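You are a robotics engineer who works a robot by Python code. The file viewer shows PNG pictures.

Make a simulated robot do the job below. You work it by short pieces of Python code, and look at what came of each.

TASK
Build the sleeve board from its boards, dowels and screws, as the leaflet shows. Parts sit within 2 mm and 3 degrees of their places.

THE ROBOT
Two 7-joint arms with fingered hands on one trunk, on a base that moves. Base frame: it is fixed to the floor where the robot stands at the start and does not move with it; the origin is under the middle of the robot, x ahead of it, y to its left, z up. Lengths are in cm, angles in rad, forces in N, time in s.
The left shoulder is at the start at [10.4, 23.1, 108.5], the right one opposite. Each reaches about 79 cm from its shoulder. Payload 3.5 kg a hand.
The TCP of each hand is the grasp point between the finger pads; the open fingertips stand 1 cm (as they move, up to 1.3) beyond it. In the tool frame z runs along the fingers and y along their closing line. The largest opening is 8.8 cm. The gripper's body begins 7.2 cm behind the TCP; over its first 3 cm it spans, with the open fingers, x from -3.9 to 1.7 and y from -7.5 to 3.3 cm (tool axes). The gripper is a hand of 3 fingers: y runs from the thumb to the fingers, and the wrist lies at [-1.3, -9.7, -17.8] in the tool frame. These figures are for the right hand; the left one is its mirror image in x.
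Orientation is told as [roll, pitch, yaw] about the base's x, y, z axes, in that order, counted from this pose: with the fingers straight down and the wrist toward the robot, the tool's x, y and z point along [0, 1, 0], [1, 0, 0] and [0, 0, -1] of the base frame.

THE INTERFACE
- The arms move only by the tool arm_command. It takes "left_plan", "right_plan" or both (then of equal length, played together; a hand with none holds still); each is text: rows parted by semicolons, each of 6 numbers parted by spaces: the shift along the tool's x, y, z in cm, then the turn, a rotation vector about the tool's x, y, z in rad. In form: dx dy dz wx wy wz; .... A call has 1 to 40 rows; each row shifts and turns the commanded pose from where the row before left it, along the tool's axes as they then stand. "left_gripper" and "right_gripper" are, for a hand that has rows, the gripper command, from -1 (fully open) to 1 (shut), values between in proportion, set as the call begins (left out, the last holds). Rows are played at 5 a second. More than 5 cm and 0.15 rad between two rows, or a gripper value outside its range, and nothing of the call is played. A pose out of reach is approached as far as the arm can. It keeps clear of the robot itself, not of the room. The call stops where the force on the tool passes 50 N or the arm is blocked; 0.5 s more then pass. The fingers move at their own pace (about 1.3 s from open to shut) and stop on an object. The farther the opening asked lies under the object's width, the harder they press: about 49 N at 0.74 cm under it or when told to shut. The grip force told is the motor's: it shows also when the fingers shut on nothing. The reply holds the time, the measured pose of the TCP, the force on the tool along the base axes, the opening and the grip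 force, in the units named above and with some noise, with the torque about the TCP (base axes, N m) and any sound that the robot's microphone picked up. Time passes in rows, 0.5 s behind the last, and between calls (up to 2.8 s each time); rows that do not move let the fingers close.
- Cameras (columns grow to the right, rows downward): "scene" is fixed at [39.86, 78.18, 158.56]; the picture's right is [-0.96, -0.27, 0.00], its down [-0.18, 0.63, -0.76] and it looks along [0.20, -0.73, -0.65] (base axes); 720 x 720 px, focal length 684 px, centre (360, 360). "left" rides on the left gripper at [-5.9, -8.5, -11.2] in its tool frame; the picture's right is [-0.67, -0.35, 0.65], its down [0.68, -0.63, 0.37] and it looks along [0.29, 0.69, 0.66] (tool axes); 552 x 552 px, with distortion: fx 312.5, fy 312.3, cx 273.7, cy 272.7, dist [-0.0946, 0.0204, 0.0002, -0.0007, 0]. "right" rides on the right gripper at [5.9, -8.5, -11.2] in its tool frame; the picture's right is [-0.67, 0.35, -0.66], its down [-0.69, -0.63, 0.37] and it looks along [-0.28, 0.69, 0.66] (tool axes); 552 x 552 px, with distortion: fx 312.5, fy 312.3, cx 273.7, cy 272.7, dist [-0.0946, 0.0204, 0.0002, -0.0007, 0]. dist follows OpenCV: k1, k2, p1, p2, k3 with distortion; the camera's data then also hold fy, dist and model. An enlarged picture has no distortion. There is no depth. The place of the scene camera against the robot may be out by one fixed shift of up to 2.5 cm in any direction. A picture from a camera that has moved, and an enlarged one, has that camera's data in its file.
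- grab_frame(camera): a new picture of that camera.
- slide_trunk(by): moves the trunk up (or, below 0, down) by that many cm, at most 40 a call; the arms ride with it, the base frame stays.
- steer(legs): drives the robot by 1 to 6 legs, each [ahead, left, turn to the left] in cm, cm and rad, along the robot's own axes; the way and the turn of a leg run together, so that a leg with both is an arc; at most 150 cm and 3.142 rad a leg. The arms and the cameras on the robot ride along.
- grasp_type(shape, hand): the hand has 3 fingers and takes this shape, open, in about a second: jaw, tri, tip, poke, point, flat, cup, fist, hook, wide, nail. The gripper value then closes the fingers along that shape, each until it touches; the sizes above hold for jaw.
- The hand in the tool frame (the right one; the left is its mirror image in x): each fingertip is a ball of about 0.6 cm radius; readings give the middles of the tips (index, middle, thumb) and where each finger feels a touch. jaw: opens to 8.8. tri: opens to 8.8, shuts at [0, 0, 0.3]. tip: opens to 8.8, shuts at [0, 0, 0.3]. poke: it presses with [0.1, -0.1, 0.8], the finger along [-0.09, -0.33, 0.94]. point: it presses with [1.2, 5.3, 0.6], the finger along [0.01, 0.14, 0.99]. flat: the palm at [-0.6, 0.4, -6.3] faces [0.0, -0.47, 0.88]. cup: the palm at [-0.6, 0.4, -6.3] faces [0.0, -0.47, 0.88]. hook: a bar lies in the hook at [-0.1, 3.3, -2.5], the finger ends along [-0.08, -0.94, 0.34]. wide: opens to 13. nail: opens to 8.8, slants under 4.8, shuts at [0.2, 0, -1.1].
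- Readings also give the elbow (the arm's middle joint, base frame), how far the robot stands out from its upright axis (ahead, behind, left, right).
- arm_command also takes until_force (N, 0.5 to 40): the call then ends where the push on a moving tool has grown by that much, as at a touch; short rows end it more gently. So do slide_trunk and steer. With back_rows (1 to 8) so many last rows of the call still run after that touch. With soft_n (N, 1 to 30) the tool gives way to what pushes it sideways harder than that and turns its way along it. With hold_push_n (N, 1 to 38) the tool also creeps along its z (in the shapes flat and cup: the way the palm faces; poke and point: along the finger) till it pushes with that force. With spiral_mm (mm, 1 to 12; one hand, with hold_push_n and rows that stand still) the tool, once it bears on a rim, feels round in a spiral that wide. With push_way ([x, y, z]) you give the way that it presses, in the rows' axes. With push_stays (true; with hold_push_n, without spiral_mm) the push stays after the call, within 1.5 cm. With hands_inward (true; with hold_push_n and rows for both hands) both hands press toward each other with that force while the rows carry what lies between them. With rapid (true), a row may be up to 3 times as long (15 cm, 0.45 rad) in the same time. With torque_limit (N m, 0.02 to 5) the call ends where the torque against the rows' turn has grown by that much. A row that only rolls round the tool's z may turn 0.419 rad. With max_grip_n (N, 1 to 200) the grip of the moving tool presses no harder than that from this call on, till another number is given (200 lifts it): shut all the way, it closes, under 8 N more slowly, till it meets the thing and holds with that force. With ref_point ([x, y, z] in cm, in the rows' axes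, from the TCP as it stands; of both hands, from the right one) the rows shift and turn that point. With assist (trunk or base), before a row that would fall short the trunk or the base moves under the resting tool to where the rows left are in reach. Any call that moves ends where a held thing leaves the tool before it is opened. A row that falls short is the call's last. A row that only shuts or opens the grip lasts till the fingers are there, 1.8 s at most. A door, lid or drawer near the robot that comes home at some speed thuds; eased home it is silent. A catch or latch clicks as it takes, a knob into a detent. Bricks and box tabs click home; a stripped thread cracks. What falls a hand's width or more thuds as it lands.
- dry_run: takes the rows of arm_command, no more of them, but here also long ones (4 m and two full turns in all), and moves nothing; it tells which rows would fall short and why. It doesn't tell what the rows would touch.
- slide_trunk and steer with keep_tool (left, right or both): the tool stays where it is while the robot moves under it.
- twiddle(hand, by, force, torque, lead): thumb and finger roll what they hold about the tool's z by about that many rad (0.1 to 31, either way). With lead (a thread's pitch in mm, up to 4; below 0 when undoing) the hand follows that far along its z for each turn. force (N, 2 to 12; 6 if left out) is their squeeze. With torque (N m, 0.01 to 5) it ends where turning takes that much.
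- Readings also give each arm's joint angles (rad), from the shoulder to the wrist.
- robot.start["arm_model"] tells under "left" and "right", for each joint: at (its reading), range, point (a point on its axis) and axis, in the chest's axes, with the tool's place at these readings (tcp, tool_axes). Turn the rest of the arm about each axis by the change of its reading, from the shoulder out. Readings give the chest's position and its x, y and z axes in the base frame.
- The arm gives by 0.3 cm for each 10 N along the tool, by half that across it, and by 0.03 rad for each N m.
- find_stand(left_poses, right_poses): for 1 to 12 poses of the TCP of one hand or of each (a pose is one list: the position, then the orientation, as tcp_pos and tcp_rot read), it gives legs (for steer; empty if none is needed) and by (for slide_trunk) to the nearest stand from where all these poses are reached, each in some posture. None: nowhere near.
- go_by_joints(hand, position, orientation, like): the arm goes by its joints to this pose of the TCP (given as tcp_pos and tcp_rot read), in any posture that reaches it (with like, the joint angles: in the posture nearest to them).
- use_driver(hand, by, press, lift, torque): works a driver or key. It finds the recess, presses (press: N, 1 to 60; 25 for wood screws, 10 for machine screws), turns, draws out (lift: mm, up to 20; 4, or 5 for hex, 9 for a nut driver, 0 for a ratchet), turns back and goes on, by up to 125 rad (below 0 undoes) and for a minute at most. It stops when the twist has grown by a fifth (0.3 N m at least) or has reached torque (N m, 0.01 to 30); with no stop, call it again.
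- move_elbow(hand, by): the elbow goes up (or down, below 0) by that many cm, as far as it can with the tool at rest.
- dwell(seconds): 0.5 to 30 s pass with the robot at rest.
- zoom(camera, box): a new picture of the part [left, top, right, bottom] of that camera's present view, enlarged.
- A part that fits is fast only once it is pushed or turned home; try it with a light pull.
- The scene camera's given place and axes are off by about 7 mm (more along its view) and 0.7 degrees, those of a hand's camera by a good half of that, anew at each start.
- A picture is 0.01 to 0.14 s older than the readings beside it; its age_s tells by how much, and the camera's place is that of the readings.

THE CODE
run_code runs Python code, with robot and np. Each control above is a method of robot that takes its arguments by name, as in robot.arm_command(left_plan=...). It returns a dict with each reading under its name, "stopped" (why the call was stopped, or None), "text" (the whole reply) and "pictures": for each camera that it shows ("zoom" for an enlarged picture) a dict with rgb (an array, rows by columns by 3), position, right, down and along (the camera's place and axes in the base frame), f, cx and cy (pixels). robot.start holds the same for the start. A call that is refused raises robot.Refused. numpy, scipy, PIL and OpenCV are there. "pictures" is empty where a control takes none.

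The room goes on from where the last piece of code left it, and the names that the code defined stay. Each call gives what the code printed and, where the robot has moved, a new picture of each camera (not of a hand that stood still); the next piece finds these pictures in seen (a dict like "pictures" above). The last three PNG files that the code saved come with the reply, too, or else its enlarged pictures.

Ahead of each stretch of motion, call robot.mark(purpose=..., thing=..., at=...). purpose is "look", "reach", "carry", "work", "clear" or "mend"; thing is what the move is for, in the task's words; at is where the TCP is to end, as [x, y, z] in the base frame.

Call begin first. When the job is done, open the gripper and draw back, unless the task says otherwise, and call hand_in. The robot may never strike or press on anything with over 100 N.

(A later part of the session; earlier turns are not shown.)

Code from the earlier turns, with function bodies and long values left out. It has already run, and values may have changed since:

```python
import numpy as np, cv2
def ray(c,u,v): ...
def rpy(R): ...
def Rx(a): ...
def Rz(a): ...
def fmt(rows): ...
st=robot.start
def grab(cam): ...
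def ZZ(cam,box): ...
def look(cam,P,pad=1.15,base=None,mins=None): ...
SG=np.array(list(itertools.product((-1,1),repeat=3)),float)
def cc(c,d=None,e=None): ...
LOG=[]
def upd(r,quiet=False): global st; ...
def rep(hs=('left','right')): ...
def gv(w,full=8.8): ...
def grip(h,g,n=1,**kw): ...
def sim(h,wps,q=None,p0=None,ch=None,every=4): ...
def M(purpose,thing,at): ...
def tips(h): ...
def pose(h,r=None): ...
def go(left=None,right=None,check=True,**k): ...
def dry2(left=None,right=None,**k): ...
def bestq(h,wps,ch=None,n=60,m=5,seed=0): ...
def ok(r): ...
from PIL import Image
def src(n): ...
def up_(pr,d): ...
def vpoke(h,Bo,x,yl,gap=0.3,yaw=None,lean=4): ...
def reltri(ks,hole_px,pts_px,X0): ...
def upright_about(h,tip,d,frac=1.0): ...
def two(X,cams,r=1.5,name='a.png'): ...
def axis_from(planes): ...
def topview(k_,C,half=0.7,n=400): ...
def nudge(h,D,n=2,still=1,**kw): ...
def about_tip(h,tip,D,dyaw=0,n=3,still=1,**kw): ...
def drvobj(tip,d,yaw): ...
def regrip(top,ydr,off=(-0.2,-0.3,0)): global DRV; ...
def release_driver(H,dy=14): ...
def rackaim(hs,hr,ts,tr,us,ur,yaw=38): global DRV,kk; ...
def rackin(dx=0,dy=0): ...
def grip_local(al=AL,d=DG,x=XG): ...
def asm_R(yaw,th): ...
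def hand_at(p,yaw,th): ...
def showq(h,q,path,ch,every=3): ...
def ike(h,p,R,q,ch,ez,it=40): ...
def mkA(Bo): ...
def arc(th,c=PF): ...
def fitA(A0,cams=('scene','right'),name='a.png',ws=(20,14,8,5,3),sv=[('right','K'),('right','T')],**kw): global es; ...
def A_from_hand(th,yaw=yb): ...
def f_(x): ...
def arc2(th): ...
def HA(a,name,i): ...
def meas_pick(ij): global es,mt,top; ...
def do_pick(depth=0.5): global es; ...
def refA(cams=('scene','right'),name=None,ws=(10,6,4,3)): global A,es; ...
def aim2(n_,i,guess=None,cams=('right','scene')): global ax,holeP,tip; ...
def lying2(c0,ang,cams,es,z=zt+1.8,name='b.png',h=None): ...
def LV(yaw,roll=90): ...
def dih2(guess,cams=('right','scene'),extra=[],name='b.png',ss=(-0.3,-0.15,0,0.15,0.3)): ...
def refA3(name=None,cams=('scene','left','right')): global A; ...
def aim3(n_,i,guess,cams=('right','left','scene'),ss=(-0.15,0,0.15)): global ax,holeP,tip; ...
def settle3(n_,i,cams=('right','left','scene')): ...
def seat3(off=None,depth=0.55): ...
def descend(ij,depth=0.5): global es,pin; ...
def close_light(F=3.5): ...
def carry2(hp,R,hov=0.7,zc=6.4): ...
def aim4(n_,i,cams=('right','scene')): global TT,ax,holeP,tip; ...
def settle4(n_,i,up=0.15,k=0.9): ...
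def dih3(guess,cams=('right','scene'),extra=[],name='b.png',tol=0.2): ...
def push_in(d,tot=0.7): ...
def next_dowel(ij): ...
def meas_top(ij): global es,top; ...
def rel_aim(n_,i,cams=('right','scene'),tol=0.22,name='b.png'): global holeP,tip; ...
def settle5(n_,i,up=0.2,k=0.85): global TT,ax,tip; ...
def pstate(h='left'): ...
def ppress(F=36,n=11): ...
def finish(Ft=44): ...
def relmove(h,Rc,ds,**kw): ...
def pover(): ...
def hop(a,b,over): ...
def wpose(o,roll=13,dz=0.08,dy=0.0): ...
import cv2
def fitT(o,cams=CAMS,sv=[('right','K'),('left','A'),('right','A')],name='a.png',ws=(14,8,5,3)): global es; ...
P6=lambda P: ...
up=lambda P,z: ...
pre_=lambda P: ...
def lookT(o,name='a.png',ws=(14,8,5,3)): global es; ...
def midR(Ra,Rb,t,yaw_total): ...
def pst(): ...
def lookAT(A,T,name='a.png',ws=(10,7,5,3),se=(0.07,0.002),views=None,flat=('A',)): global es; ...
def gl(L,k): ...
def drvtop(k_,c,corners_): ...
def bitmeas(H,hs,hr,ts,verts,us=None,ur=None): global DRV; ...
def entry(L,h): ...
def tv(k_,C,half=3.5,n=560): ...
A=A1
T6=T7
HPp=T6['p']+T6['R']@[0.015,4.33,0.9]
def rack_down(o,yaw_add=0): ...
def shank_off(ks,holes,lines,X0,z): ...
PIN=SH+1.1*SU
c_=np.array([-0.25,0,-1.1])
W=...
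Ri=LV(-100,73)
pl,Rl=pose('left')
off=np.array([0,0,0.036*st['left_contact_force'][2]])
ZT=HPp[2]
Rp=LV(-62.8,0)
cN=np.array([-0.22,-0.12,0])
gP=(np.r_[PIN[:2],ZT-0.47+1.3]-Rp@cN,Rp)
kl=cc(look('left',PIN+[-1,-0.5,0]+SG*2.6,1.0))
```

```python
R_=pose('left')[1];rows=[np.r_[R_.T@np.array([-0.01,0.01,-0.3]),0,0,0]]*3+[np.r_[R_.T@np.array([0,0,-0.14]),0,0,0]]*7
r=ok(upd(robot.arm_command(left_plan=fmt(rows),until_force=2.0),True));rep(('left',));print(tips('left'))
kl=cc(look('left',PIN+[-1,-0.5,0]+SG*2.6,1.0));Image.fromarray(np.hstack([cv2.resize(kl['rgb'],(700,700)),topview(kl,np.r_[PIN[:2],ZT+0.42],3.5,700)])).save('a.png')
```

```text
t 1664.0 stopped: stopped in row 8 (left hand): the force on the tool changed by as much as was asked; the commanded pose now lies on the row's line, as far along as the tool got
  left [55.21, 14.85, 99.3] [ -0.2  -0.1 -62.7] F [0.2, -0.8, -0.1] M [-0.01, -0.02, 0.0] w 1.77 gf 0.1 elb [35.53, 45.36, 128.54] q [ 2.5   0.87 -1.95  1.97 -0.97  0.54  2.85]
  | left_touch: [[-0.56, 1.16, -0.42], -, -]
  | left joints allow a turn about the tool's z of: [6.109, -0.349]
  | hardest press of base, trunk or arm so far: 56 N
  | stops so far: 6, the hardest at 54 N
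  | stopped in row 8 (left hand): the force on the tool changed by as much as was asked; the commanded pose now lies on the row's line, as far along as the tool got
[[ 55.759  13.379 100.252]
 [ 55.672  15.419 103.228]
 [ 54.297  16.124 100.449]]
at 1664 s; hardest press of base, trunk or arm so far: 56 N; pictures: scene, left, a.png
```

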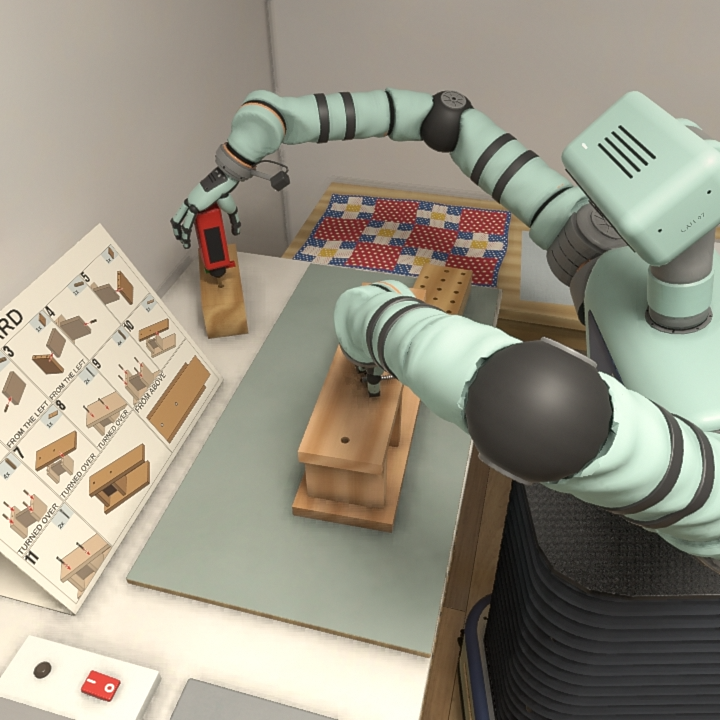

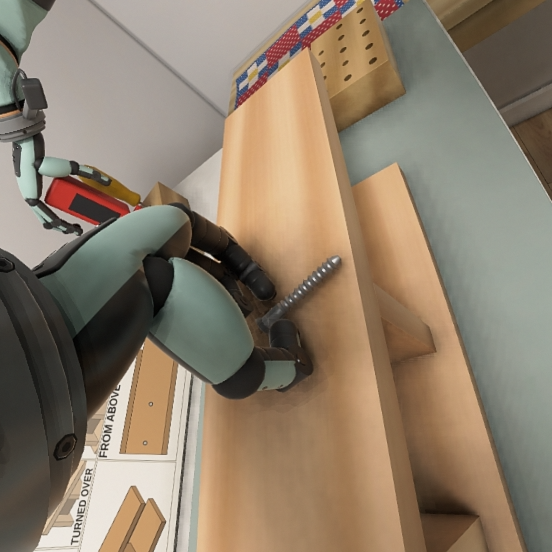

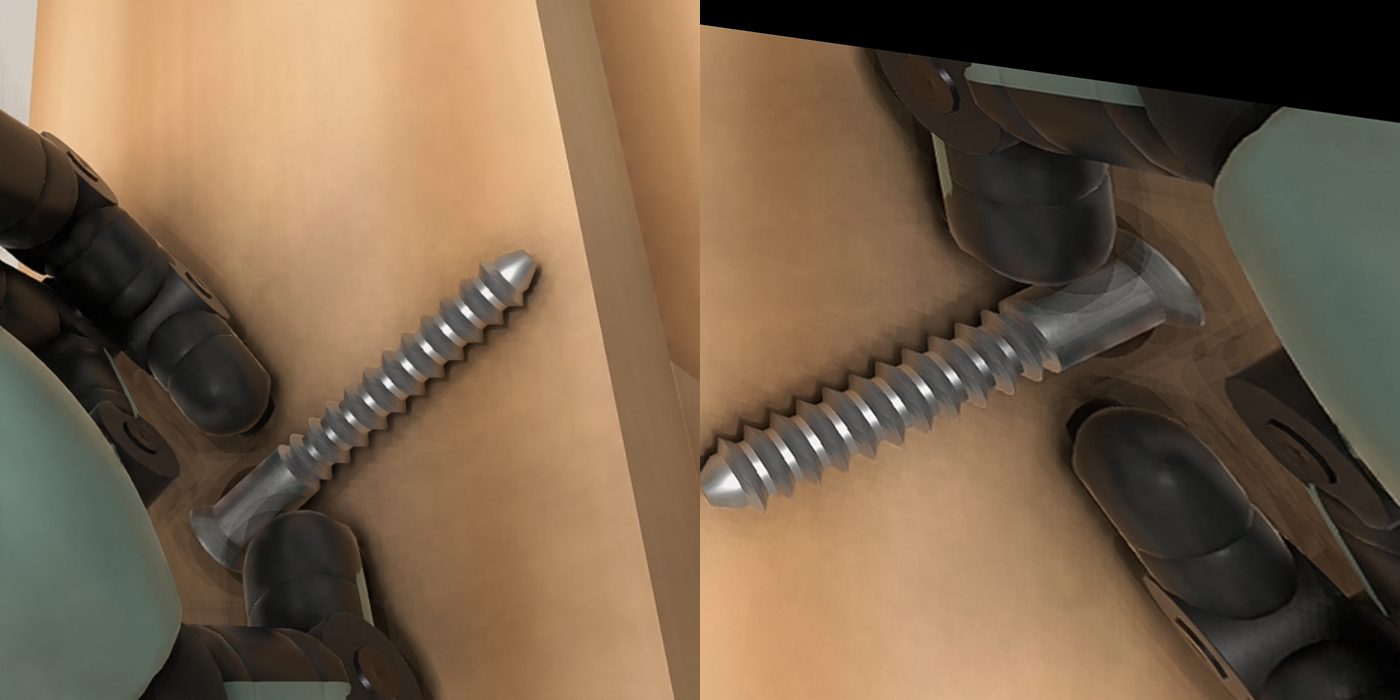

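```python
R_=pose('left')[1]
r=ok(upd(robot.arm_command(left_plan=fmt([np.zeros(6)]*10),left_gripper=1,max_grip_n=5,hold_push_n=3),True));rep(('left',));print(st['left_fingertips'])
if st['left_gripper_force']>3 and st['left_fingertips'][0][1]-st['left_fingertips'][2][1]>1.05:
    nudge('left',[0,0,2.4],n=4,still=1);rep(('left',));print(st['left_fingertips'])
kl=cc(look('left',pose('left')[0]+[-1.2,-0.6,1]+SG*2.6,1.0));Image.fromarray(cv2.resize(kl['rgb'],(700,700))).save('a.png')
```

```text
t 1667.6 stopped: None
  left [55.16, 14.82, 99.26] [ -0.2  -0.1 -62.7] F [-0.3, 0.6, 3.6] M [0.0, 0.0, -0.03] w 0.25 gf 5.3 elb [35.53, 45.36, 128.54] q [ 2.5   0.87 -1.95  1.97 -0.97  0.54  2.85]
  | left_touch: [[-0.37, 0.23, -0.81], -, [-0.2, -0.49, -0.98]]
  | left joints allow a turn about the tool's z of: [6.109, -0.349]
  | hardest press of base, trunk or arm so far: 56 N
  | stops so far: 6, the hardest at 54 N
[[-0.26, 0.54, -1.0], [0.69, -0.29, -4.81], [-0.18, -0.9, -1.18]]
t 1668.9 stopped: None
  left [55.1, 14.87, 101.72] [ -0.2  -0.1 -62.7] F [1.1, 0.0, 0.4] M [-0.04, 0.0, 0.0] w 0.18 gf 4.9 elb [34.47, 45.51, 129.12] q [ 2.53  0.89 -1.92  1.95 -0.95  0.61  2.81]
  | left_touch: [[-0.23, 0.06, -0.79], -, [-0.26, -0.5, -0.93]]
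  | left joints allow a turn about the tool's z of: [6.109, -0.349]
  | hardest press of base, trunk or arm so far: 56 N
  | stops so far: 6, the hardest at 54 N
[[-0.28, 0.44, -0.95], [0.69, -0.29, -4.81], [-0.18, -0.9, -1.18]]
at 1669 s; hardest press of base, trunk or arm so far: 56 N; pictures: scene, left, a.png
```

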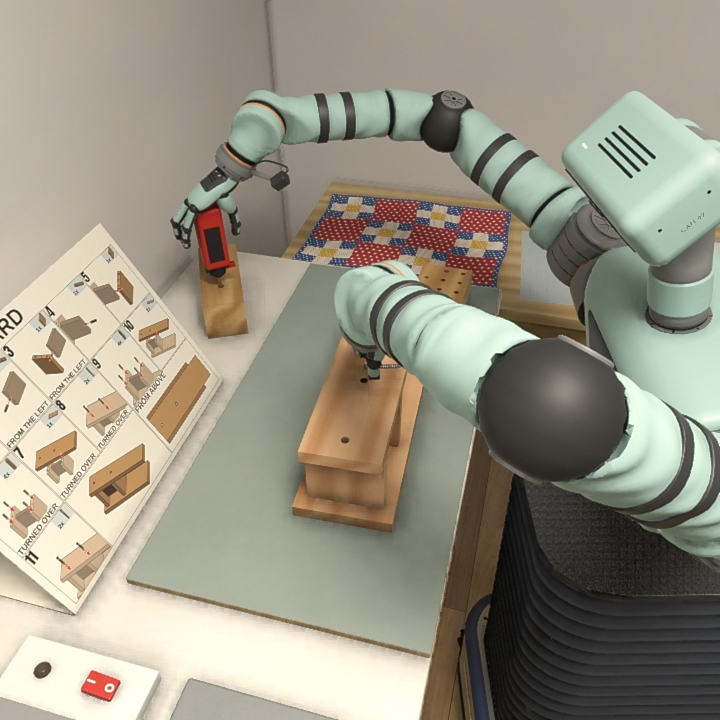

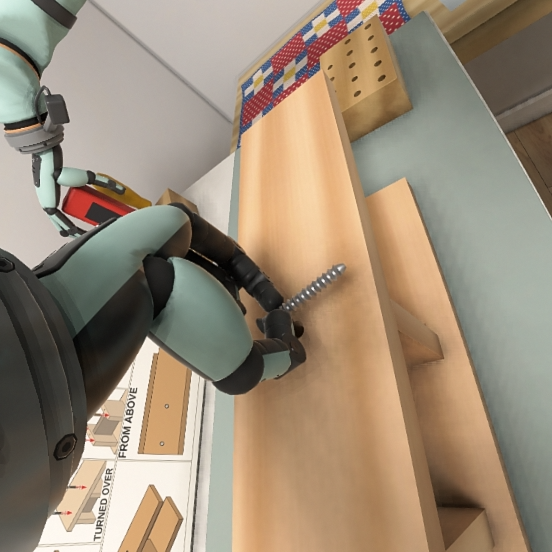

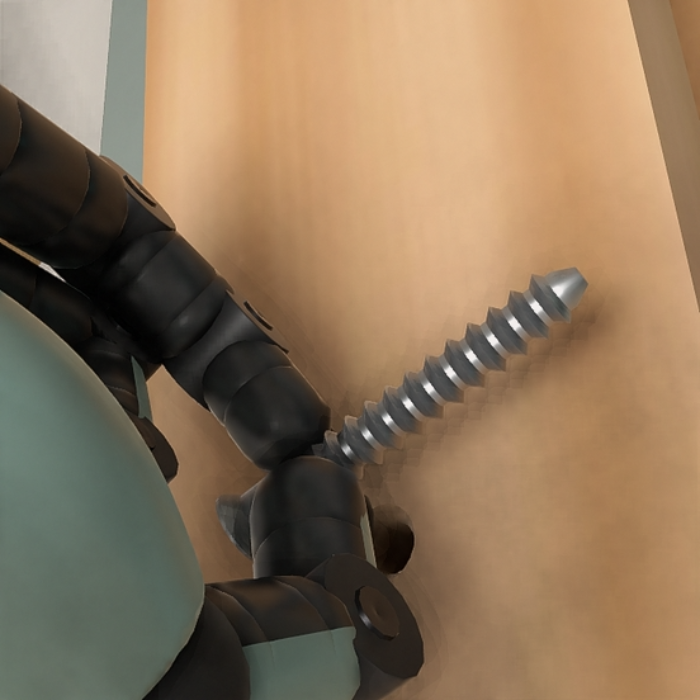

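```python
ks=cc(look('scene',pose('left')[0]+[-1.2,-0.6,1]+SG*1.6,1.0));Image.fromarray(np.hstack([ks['rgb'],cv2.resize(kl['rgb'],(720,720))])).save('a.png')
p,R=pose('left')
for nm,uv in (('tip',(584,277)),('thread0',(335,450)),('head',(235,520))):
    o_,d_=ray(kl,uv[0]*552/700,uv[1]*552/700);print(nm,'tool ray',R.T@(o_-p),R.T@d_)
```

```text
tip tool ray [ -5.856  -9.245 -11.56 ] [0.119 0.609 0.784]
thread0 tool ray [ -5.856  -9.245 -11.56 ] [0.343 0.602 0.721]
head tool ray [ -5.856  -9.245 -11.56 ] [0.429 0.59  0.684]
at 1669 s; hardest press of base, trunk or arm so far: 56 N; pictures: a.png
```

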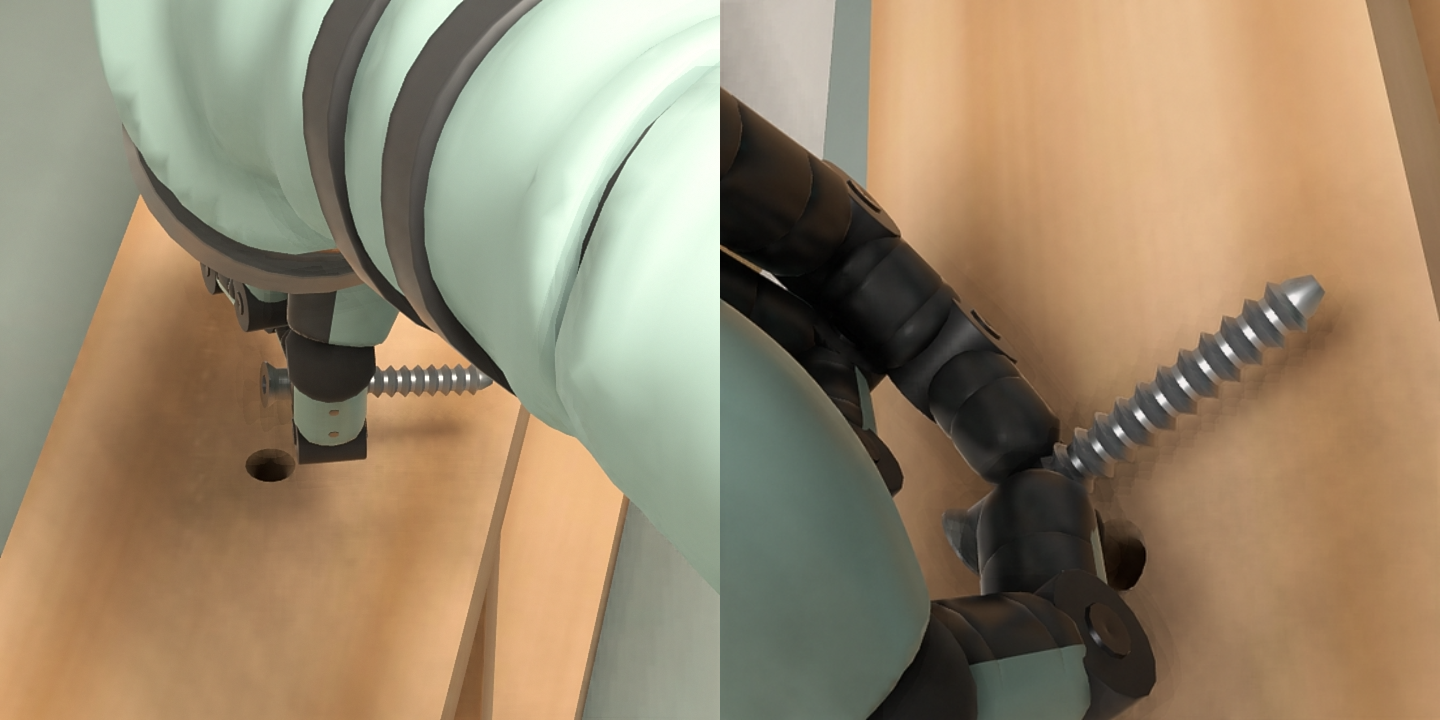

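```python
tS=np.array([-4.07,-0.1,0.2])
def spose(X,R_): return (np.array(X,float)-R_@tS,R_)
for y1 in (-98,-102):
    Ri=LV(y1,78);Rm_=LV(-84,30)
    W=[(np.array([55.4,14.9,104.2]),Rm_),spose(HPp+[0,0,1.3],Ri)]
    t=dry2(left=W);print(y1,t[:200]);sim('left',W,every=2);print('cam',W[-1][0]+Ri@[-5.9,-9.2,-11.5],W[-1][0])
```

```text
-98 every row is in reach
left fingertips at the last pose, as now bent (base frame): [[55.4, 14.2, 104.9], [52.0, 15.5, 106.7], [55.4, 15.7, 105.1]]
0 [ 54.9  14.8 102.4] q [ 2.56  0.9  -1.93  1.98 -1.    0.57  2.79] elb [ 34.  45. 130.] wr [ 50.  24. 120.] err 0.000
2 [ 55.1  14.8 103.2] q [ 2.61  0.91 -1.96  2.04 -1.1   0.48  2.75] elb [ 33.  45. 131.] wr [ 49.  24. 120.] err 0.000
4 [ 55.3  14.9 104. ] q [ 2.68  0.92 -2.01  2.11 -1.23  0.36  2.75] elb [ 32.  45. 132.] wr [ 47.  24. 120.] err 0.000
6 [ 55.6  14.8 104.4] q [ 2.94  0.8  -2.32  2.21 -0.45 -0.1   2.12] elb [ 28.  40. 136.] wr [ 45.  24. 119.] err 0.000
8 [ 55.9  14.8 104.6] q [ 2.92  0.8  -2.34  2.32 -0.24 -0.41  1.87] elb [ 28.  40. 136.] wr [ 43.  25. 116.] err 0.000
10 [ 56.2  14.7 104.8] q [ 2.88  0.78 -2.37  2.39 -0.23 -0.74  1.82] elb [ 30.  40. 135.] wr [ 41.  26. 113.] err 0.000
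12 [ 56.5  14.6 105.1] q [ 2.78  0.76 -2.39  2.44 -0.25 -1.05  1.74] elb [ 32.  41. 134.] wr [ 41.  27. 110.] err 0.000
cam [ 45.385  25.452 101.699] [ 56.459  14.605 105.08 ]
-102 every row is in reach
left fingertips at the last pose, as now bent (base frame): [[55.4, 14.3, 104.9], [52.1, 15.8, 106.7], [55.5, 15.7, 105.1]]
0 [ 54.9  14.8 102.4] q [ 2.56  0.9  -1.93  1.98 -1.    0.57  2.79] elb [ 34.  45. 130.] wr [ 50.  24. 120.] err 0.000
2 [ 55.1  14.8 103.2] q [ 2.62  0.91 -1.96  2.04 -1.11  0.48  2.75] elb [ 33.  45. 131.] wr [ 49.  24. 120.] err 0.000
4 [ 55.4  14.9 104. ] q [ 2.69  0.92 -2.01  2.11 -1.23  0.36  2.75] elb [ 32.  45. 132.] wr [ 47.  24. 120.] err 0.000
6 [ 55.6  14.8 104.4] q [ 2.94  0.8  -2.33  2.21 -0.65 -0.11  2.32] elb [ 28.  40. 136.] wr [ 45.  24. 119.] err 0.000
8 [ 55.9  14.7 104.6] q [ 2.92  0.81 -2.36  2.31 -0.39 -0.41  1.99] elb [ 28.  40. 136.] wr [ 43.  25. 116.] err 0.000
10 [ 56.2  14.7 104.8] q [ 2.88  0.79 -2.41  2.38 -0.38 -0.73  1.91] elb [ 30.  40. 135.] wr [ 42.  26. 113.] err 0.000
12 [ 56.4  14.6 105.1] q [ 2.78  0.78 -2.43  2.41 -0.42 -1.01  1.81] elb [ 32.  41. 133.] wr [ 42.  28. 110.] err 0.000
cam [ 46.154  26.154 101.699] [ 56.444  14.561 105.08 ]
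at 1669 s; hardest press of base, trunk or arm so far: 56 N; pictures: scene
```

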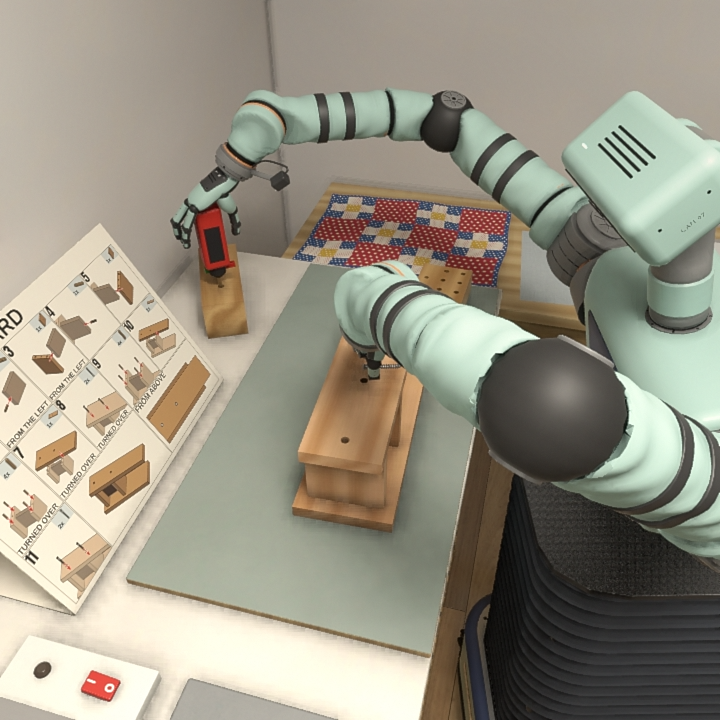

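```python
Ri=LV(-102,78);Rm_=LV(-86,28)
W=[(np.array([55.4,14.9,104.8]),Rm_),spose(HPp+[0,0,1.4],Ri)]
t=dry2(left=W);assert t.startswith('every'),t
M('mend','screw',W[-1][0])
ok(go(left=W,w=0.1,still=1));print(st['left_fingertips'])
kk=two(HPp+[0,0,2.6],('scene','left'),r=2.8)
```

```text
rows 19
t 1673.1 stopped: None
  left [56.51, 14.51, 105.19] [  78.2    0.2 -101.9] F [0.2, -0.6, 0.7] M [0.0, -0.03, 0.03] w 0.09 gf 5.0 elb [32.69, 44.55, 131.57] q [ 2.67  0.88 -2.29  2.43 -0.35 -0.91  1.59]
  | left_touch: [[-0.32, -0.01, -0.84], -, [-0.2, -0.51, -0.89]]
  | left joints allow a turn about the tool's z of: [0.698, -2.967]
  | hardest press of base, trunk or arm so far: 56 N
  | stops so far: 6, the hardest at 54 N
[[-0.42, 0.35, -1.1], [0.69, -0.29, -4.81], [-0.18, -0.9, -1.18]]
at 1673 s; hardest press of base, trunk or arm so far: 56 N; pictures: scene, left, a.png
```

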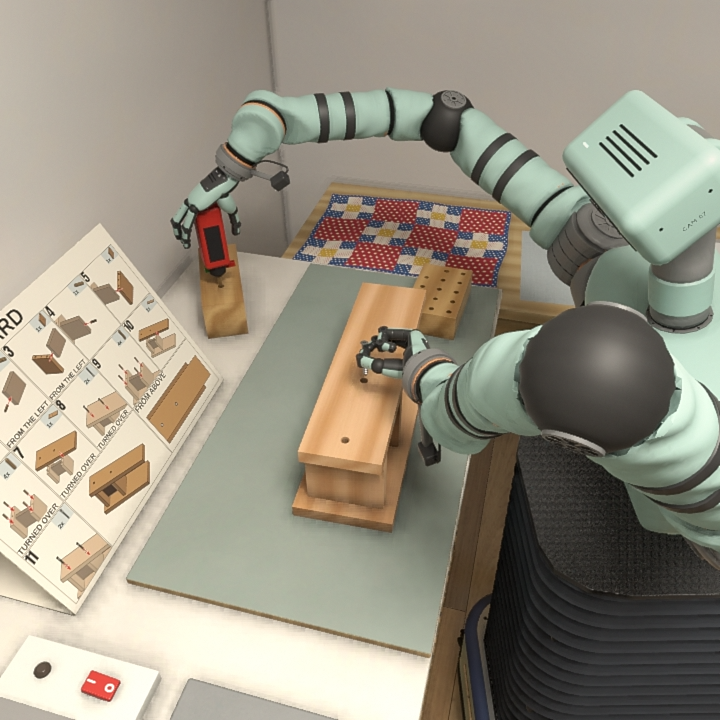

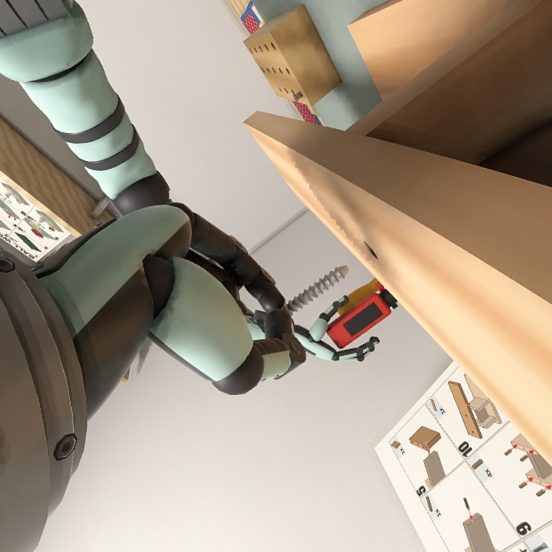

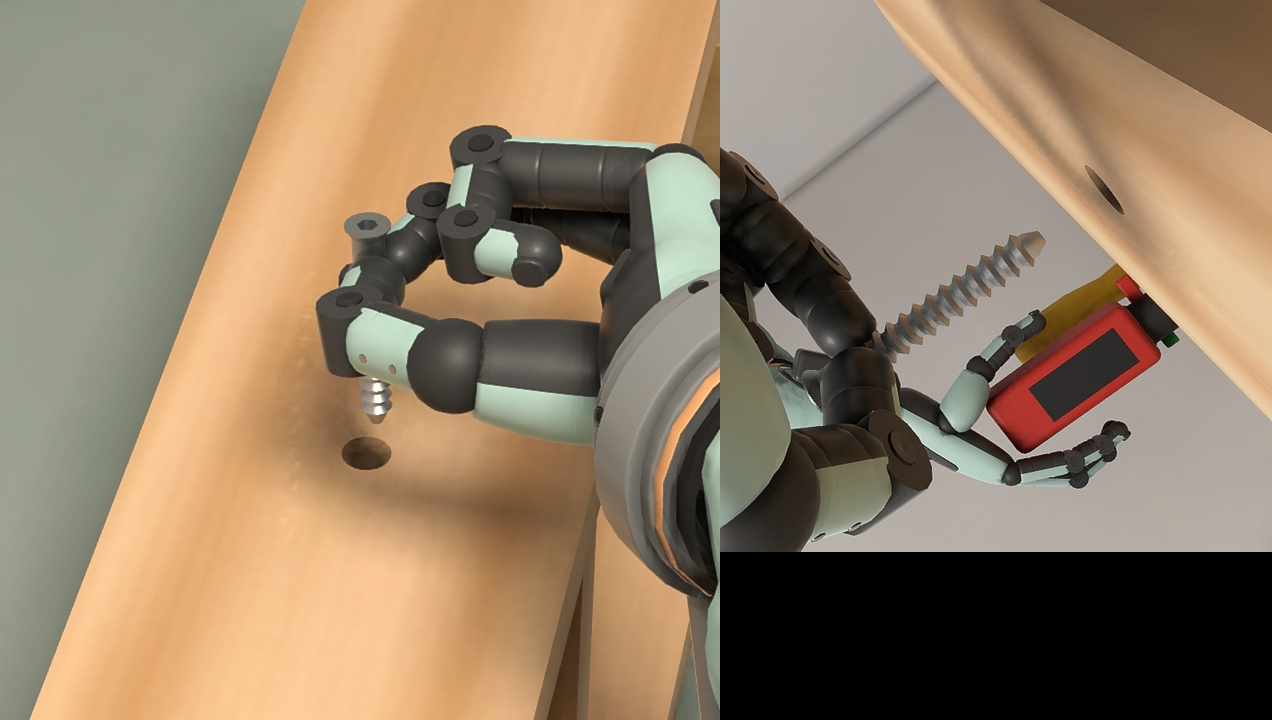

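```python
o,oh=reltri(kk,[(366,453),(1105-720,190)],[[(377,420),(1042-720,236)],[(367,225),(795-720,389)]],HPp)
d=axis_from([(kk[0],(377,420),(367,225)),(kk[1],(322,236),(165,347))]);print(np.linalg.norm(oh-o))
p,R=pose('left');print('tip in tool',R.T@(HPp+o-p),R.T@d)
```

```text
[-0.343  0.389  1.365] [0.01, 0.01]
[-0.227 -0.037  6.526] [0.217, 0.217]
axis [-0.068  0.096 -0.993] lean [-3.9  5.5] cond [1.38 0.3 ]
5.179144677304835
tip in tool [-4.217 -0.432 -0.281] [-0.99  -0.076  0.12 ]
at 1673 s; hardest press of base, trunk or arm so far: 56 N; pictures: none, as the robot has not moved
```

```python
tip=HPp+o;p1,R1=upright_about('left',tip,-d,0.9);p1=p1+(HPp+[0,0,0.4]-tip);print(p1,np.degrees(rpy(R1)),'cam',p1+R1@[-5.9,-9.2,-11.5],p1+R1@[-5.9,-9.2,-11.5]-[0,0,2.2])
W=[(p1,R1)];t=dry2(left=W+[(p1-[0,0,2.2],R1)]);assert t.startswith('every'),t
ok(go(left=W,v=0.35,w=0.04,still=1));print(st['left_fingertips'])
kk=two(HPp+[0,0,2.0],('scene','left'),r=2.8)
```

```text
[ 56.6    14.48  104.323] [  82.617   -3.922 -102.016] cam [46.553 25.696 99.33 ] [46.553 25.696 97.13 ]
rows 6
t 1674.3 stopped: None
  left [56.52, 14.31, 104.22] [  82.8   -4.1 -102. ] F [-0.4, 0.6, -0.5] M [-0.01, 0.03, -0.02] w 0.06 gf 5.5 elb [35.14, 47.11, 128.0] q [ 2.5   0.91 -2.21  2.44 -0.36 -1.05  1.52]
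  | left_touch: [[-0.18, -0.07, -0.82], -, [-0.24, -0.42, -0.91]]
  | left joints allow a turn about the tool's z of: [0.873, -2.967]
  | hardest press of base, trunk or arm so far: 56 N
  | stops so far: 6, the hardest at 54 N
[[-0.42, 0.35, -1.1], [0.69, -0.29, -4.81], [-0.18, -0.9, -1.18]]
at 1674 s; hardest press of base, trunk or arm so far: 56 N; pictures: scene, left, a.png
```

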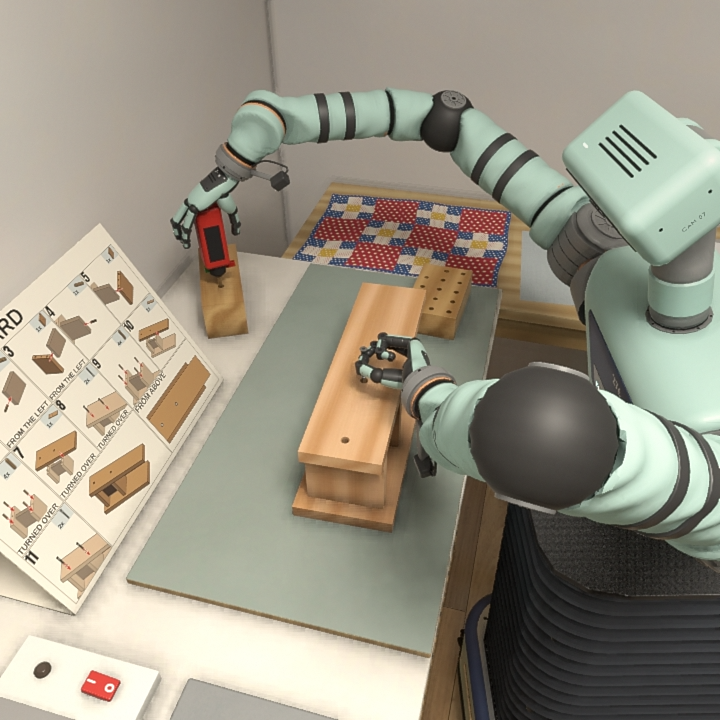

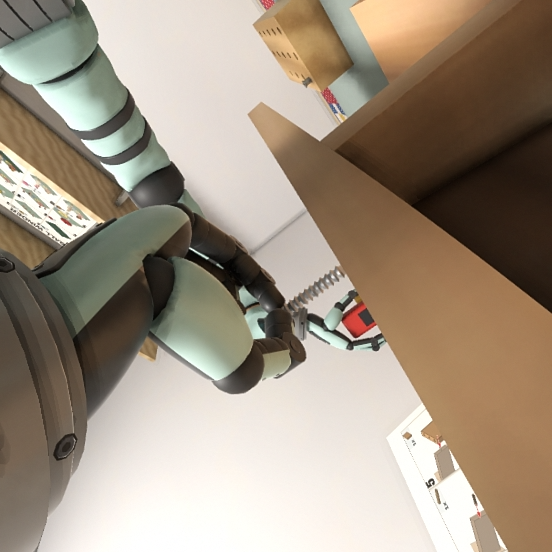

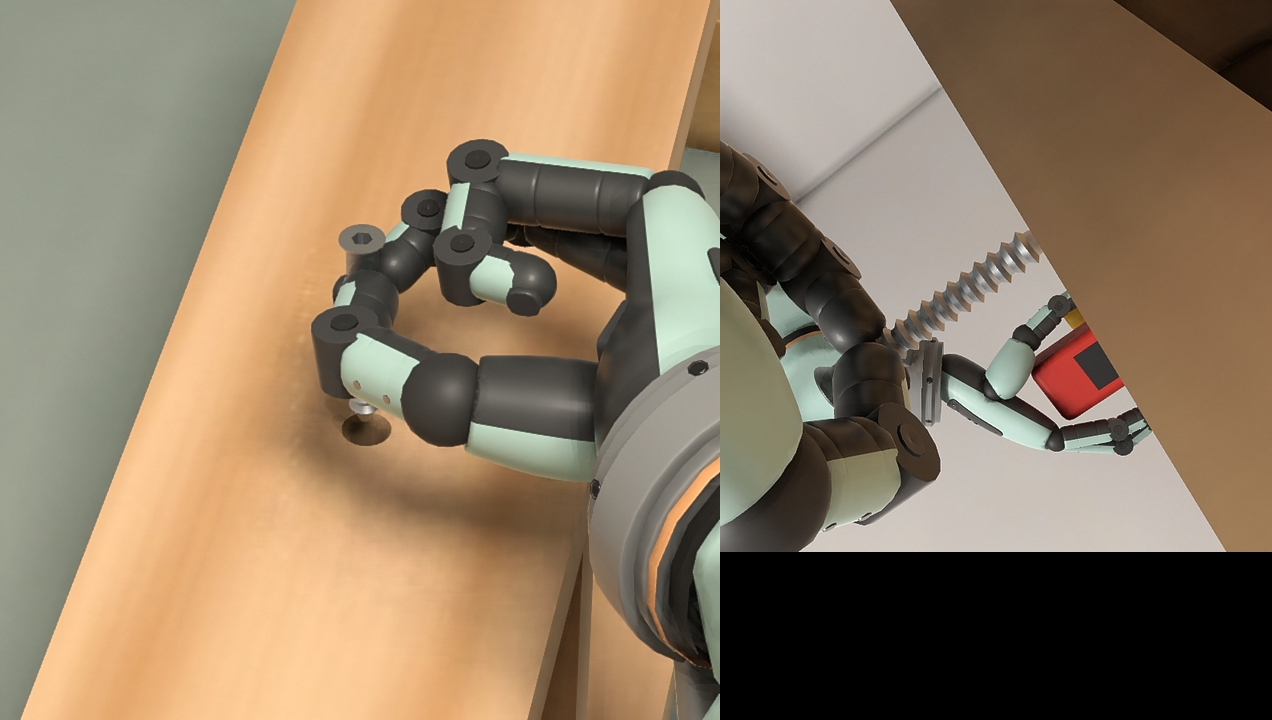

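```python
R_=pose('left')[1];rows=[np.r_[R_.T@np.array([0.0,0.03,-0.2]),0,0,0]]*2+[np.r_[R_.T@np.array([0,0,-0.25]),0,0,0]]*7
r=ok(upd(robot.arm_command(left_plan=fmt(rows),until_force=2.5),True));rep(('left',));print(st['left_fingertips'],'tip',pose('left')[0]+pose('left')[1]@np.array([-4.217,-0.432,-0.281])-HPp)
kk=two(HPp+[0,0,2.0],('scene','left'),r=2.8)
```

```text
t 1676.4 stopped: None
  left [56.62, 14.56, 102.07] [  82.9   -4.1 -102. ] F [-0.4, -1.0, -0.7] M [0.02, 0.0, 0.0] w 0.07 gf 4.7 elb [36.52, 47.19, 125.82] q [ 2.42  0.88 -2.21  2.44 -0.38 -1.1   1.49]
  | left_touch: [[-0.31, 0.07, -0.77], -, [-0.22, -0.39, -0.78]]
  | left joints allow a turn about the tool's z of: [0.873, -2.967]
  | hardest press of base, trunk or arm so far: 56 N
  | stops so far: 6, the hardest at 54 N
[[-0.42, 0.35, -1.1], [0.69, -0.29, -4.81], [-0.18, -0.9, -1.18]] tip [ 0.038  0.066 -1.857]
at 1677 s; hardest press of base, trunk or arm so far: 56 N; pictures: scene, left, a.png
```

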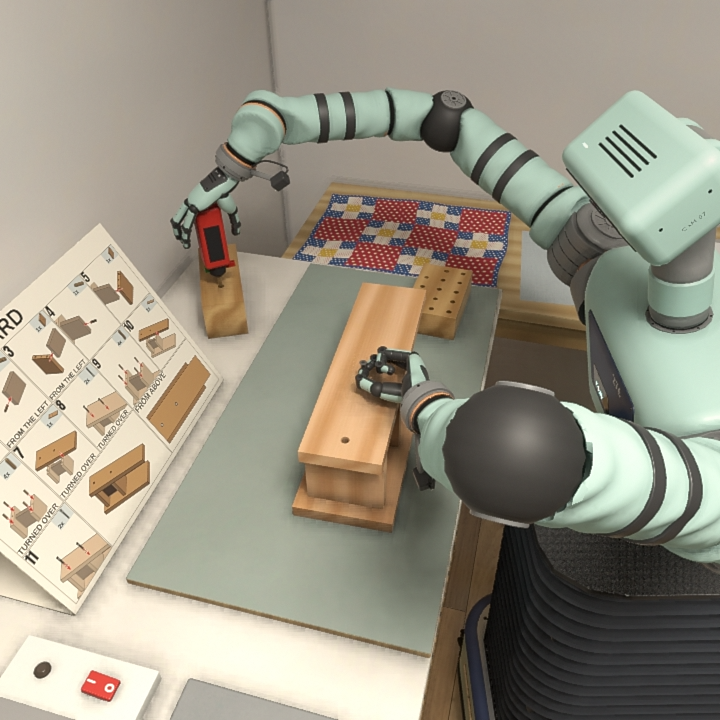

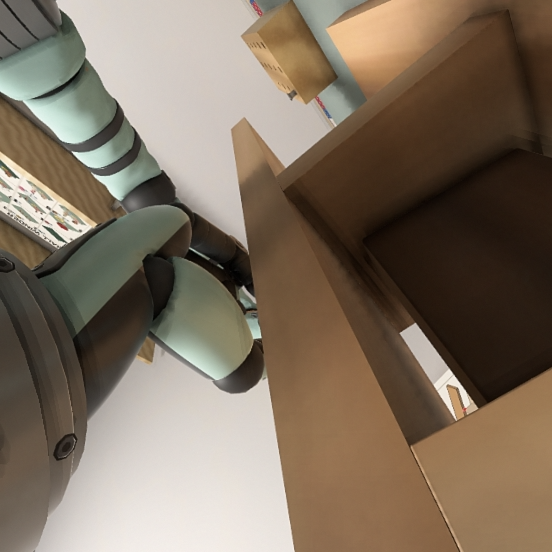

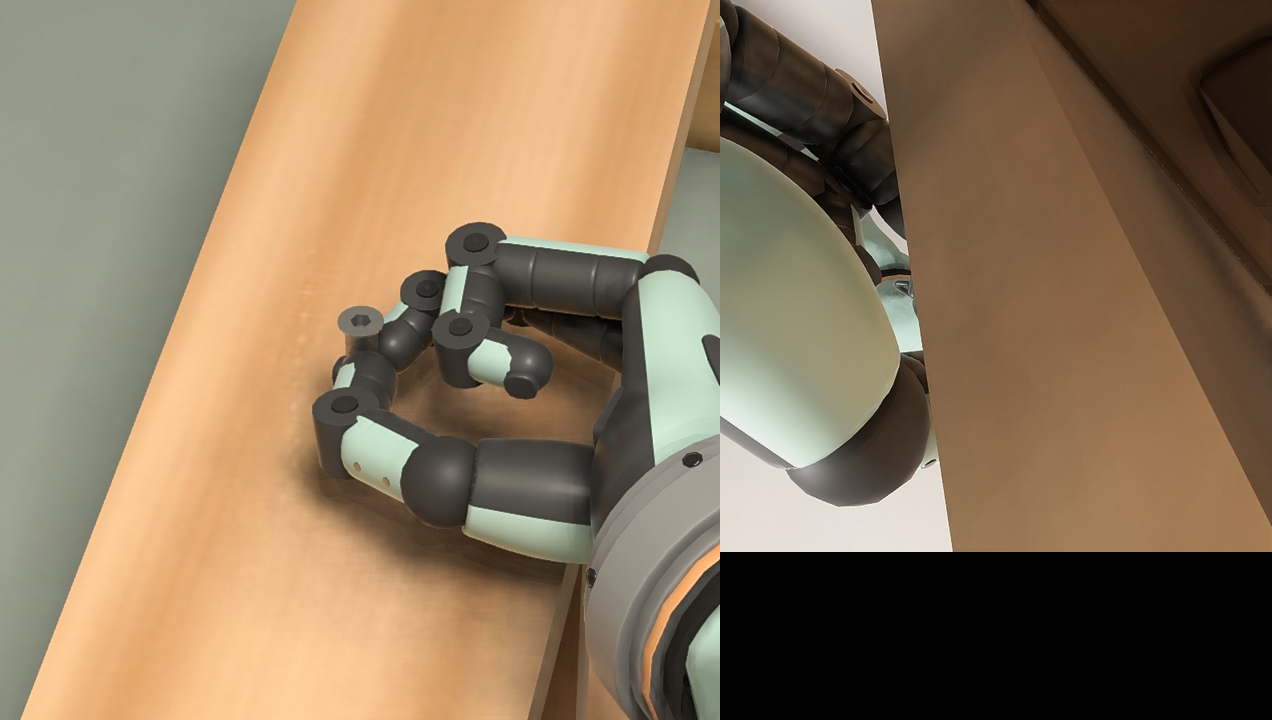

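```python
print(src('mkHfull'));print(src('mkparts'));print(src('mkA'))
b_=grab('left');c_=ZZ('left',[250,0,552,302]);c2_=ZZ('left',[280,170,552,442])
def gam(x,g=0.55): return (255*(x/255.)**g).astype(np.uint8)
Image.fromarray(np.hstack([gam(b_['rgb']),gam(c_['rgb']),gam(c2_['rgb'])])).save('a.png');WEBV=[b_,c_,c2_]
```

```text
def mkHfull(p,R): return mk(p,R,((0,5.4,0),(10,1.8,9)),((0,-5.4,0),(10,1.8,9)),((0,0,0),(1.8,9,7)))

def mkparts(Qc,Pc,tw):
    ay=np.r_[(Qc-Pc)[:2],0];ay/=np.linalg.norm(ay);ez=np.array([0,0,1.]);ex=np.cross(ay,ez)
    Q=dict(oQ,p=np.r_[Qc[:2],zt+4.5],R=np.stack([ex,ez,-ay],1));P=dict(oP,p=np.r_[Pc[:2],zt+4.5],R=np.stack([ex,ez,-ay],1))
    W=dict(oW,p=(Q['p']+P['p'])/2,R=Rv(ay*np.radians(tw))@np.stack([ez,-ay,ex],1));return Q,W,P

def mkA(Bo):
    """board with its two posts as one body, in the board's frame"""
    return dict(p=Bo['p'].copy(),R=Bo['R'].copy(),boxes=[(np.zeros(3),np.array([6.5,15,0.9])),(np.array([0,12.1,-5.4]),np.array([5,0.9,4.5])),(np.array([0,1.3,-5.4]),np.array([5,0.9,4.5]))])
at 1677 s; hardest press of base, trunk or arm so far: 56 N; pictures: a.png
```

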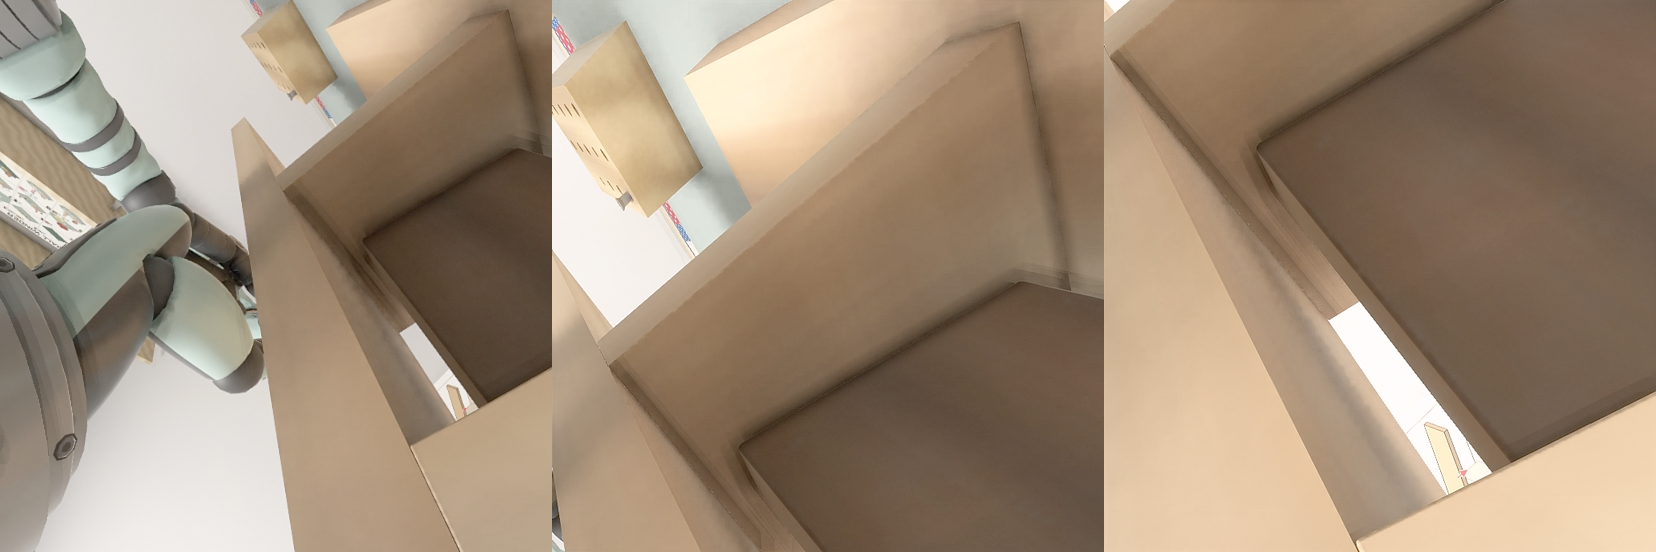

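```python
RA=Rz(np.degrees(np.arctan2(-A['R'][0,1],A['R'][1,1])));OA=np.r_[A['p'][:2],0]
def onface(k_,uv,yl=2.2):
    o_,d_=ray(k_,*uv);o_=RA.T@(o_-OA);d_=RA.T@d_;return o_+d_*(yl-o_[1])/d_[1]
k_=cc(c_)
Pw=[onface(k_,u) for u in ((189,443),(467,283),(58,367),(467,23))]
for x in Pw: print(x)
dw=Pw[0]-Pw[1];dp=Pw[2]-Pw[3];print('web',np.degrees(np.arctan2(dw[0],dw[2])),np.linalg.norm(dw),'post',np.degrees(np.arctan2(dp[0],dp[2])),np.linalg.norm(dp))
```

```text
[-1.225  2.2   96.653]
[-0.28   2.2   89.876]
[-4.908  2.2   97.922]
[-4.913  2.2   88.882]
web -7.93706155693046 6.842209654954243 post 0.02909460309017699 9.040063470271168
at 1677 s; hardest press of base, trunk or arm so far: 56 N; pictures: none, as the robot has not moved
```

```python
p,R=pose('left');zb=-R[:,2].copy();zb[2]=0;zb/=np.linalg.norm(zb)
for yw in (-45,-25,-5):
    gH=vpoke('left',T6,-3.0,9.7,0.3,yaw=yw,lean=2)
    W=[(p+zb*3.2+[0,0,0.5],R),(p+zb*5+[0,3,5.5],LV(-85,62)),up_(gH,[-0.5,0,3]),gH]
    print('==',yw,gH[0],np.degrees(rpy(gH[1])).round(0),dry2(left=W)[:250]);sim('left',W,every=3)
```

```text
== -45 [ 52.559  20.222 100.798] [ -6. -21. -41.] left hand would fall short: row 2, 3, 4, 5, 6 (row 2: joint 4 at its end (1 is at the shoulder); short by 0.5 cm and 0.017 rad; another posture of the arm reaches the last pose; with assist the robot looks for a place from which the rows are in reach
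0 [ 53.4  15.5 103. ] q [ 2.74  0.63 -2.54  2.48 -0.36 -1.39  1.96] elb [ 33.  30. 135.] wr [ 39.  25. 107.] err 0.287
3 [ 52.   18.2 106.9] q [ 2.94  0.98 -2.3   2.48  0.12 -0.61  1.45] elb [ 26.  45. 135.] wr [ 38.  27. 117.] err 0.077
6 [ 51.8  19.  106.7] q [ 2.94  1.07 -2.26  2.48  0.42 -0.48  1.4 ] elb [ 25.  46. 135.] wr [ 38.  28. 117.] err 0.100
9 [ 51.9  19.5 105.6] q [ 2.89  1.12 -2.27  2.46  0.47 -0.37  1.59] elb [ 25.  49. 133.] wr [ 39.  29. 118.] err 0.000
12 [ 52.   19.9 104.6] q [ 2.81  1.17 -2.26  2.4   0.56 -0.24  1.69] elb [ 25.  51. 132.] wr [ 41.  31. 118.] err 0.000
15 [ 52.6  20.2 100.8] q [ 2.54  1.22 -2.14  2.38  0.57 -0.25  1.78] elb [ 28.  53. 127.] wr [ 43.  33. 114.] err 0.000
== -25 [ 52.484  20.214 100.798] [ -6. -21. -21.] left hand would fall short: row 2, 3, 4, 5, 6 (row 2: joint 4 at its end (1 is at the shoulder); short by 0.5 cm and 0.017 rad; another posture of the arm reaches the last pose; with assist the robot looks for a place from which the rows are in reach
0 [ 53.4  15.5 103. ] q [ 2.74  0.63 -2.54  2.48 -0.36 -1.38  1.96] elb [ 33.  30. 135.] wr [ 39.  25. 107.] err 0.288
3 [ 52.   18.2 106.9] q [ 2.94  0.99 -2.3   2.48  0.15 -0.6   1.42] elb [ 26.  45. 135.] wr [ 38.  27. 117.] err 0.076
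6 [ 51.8  19.  106.8] q [ 2.94  1.03 -2.26  2.48  0.49 -0.57  1.44] elb [ 26.  44. 135.] wr [ 39.  28. 115.] err 0.237
9 [ 51.9  19.4 105.8] q [ 2.94  1.04 -2.26  2.48  0.59 -0.6   1.73] elb [ 26.  44. 135.] wr [ 39.  28. 115.] err 0.183
12 [ 51.9  19.8 104.8] q [ 2.94  1.03 -2.29  2.48  0.62 -0.6   2.05] elb [ 26.  45. 135.] wr [ 39.  28. 116.] err 0.088
15 [ 52.   20.2 103.9] q [ 2.93  1.04 -2.33  2.48  0.64 -0.57  2.35] elb [ 25.  47. 135.] wr [ 39.  28. 117.] err 0.000
16 [ 52.5  20.2 100.8] q [ 2.94  0.88 -2.47  2.48  0.28 -0.62  2.79] elb [ 27.  43. 136.] wr [ 39.  29. 114.] err 0.003
== -5 [ 52.416  20.181 100.798] [ -6. -21.  -1.] left hand would fall short: row 2, 3, 4, 5, 6, 7 (row 2: joint 4 at its end (1 is at the shoulder); short by 0.5 cm and 0.017 rad; another posture of the arm reaches the last pose; with assist the robot looks for a place from which the rows are in re
0 [ 53.4  15.5 103. ] q [ 2.74  0.63 -2.54  2.48 -0.36 -1.39  1.96] elb [ 33.  30. 135.] wr [ 39.  25. 107.] err 0.287
3 [ 52.   18.2 106.8] q [ 2.94  0.98 -2.31  2.48  0.12 -0.61  1.46] elb [ 26.  45. 135.] wr [ 38.  27. 117.] err 0.078
6 [ 51.8  18.9 106.9] q [ 2.94  1.   -2.24  2.48  0.54 -0.65  1.45] elb [ 27.  43. 136.] wr [ 39.  28. 114.] err 0.285
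9 [ 51.8  19.3 106.1] q [ 2.94  0.95 -2.23  2.48  0.76 -0.79  1.74] elb [ 28.  41. 136.] wr [ 39.  27. 113.] err 0.361
12 [ 51.8  19.6 105.2] q [ 2.94  0.92 -2.22  2.48  0.97 -0.87  2.  ] elb [ 29.  39. 136.] wr [ 39.  26. 113.] err 0.425
15 [ 51.9  19.9 104.4] q [ 2.94  0.92 -2.16  2.48  1.12 -0.98  2.3 ] elb [ 28.  40. 136.] wr [ 39.  25. 114.] err 0.289
18 [ 52.4  20.2 100.8] q [ 2.94  0.76 -2.27  2.48  1.   -0.96  2.74] elb [ 29.  36. 136.] wr [ 38.  24. 112.] err 0.175
at 1677 s; hardest press of base, trunk or arm so far: 56 N; pictures: scene
```

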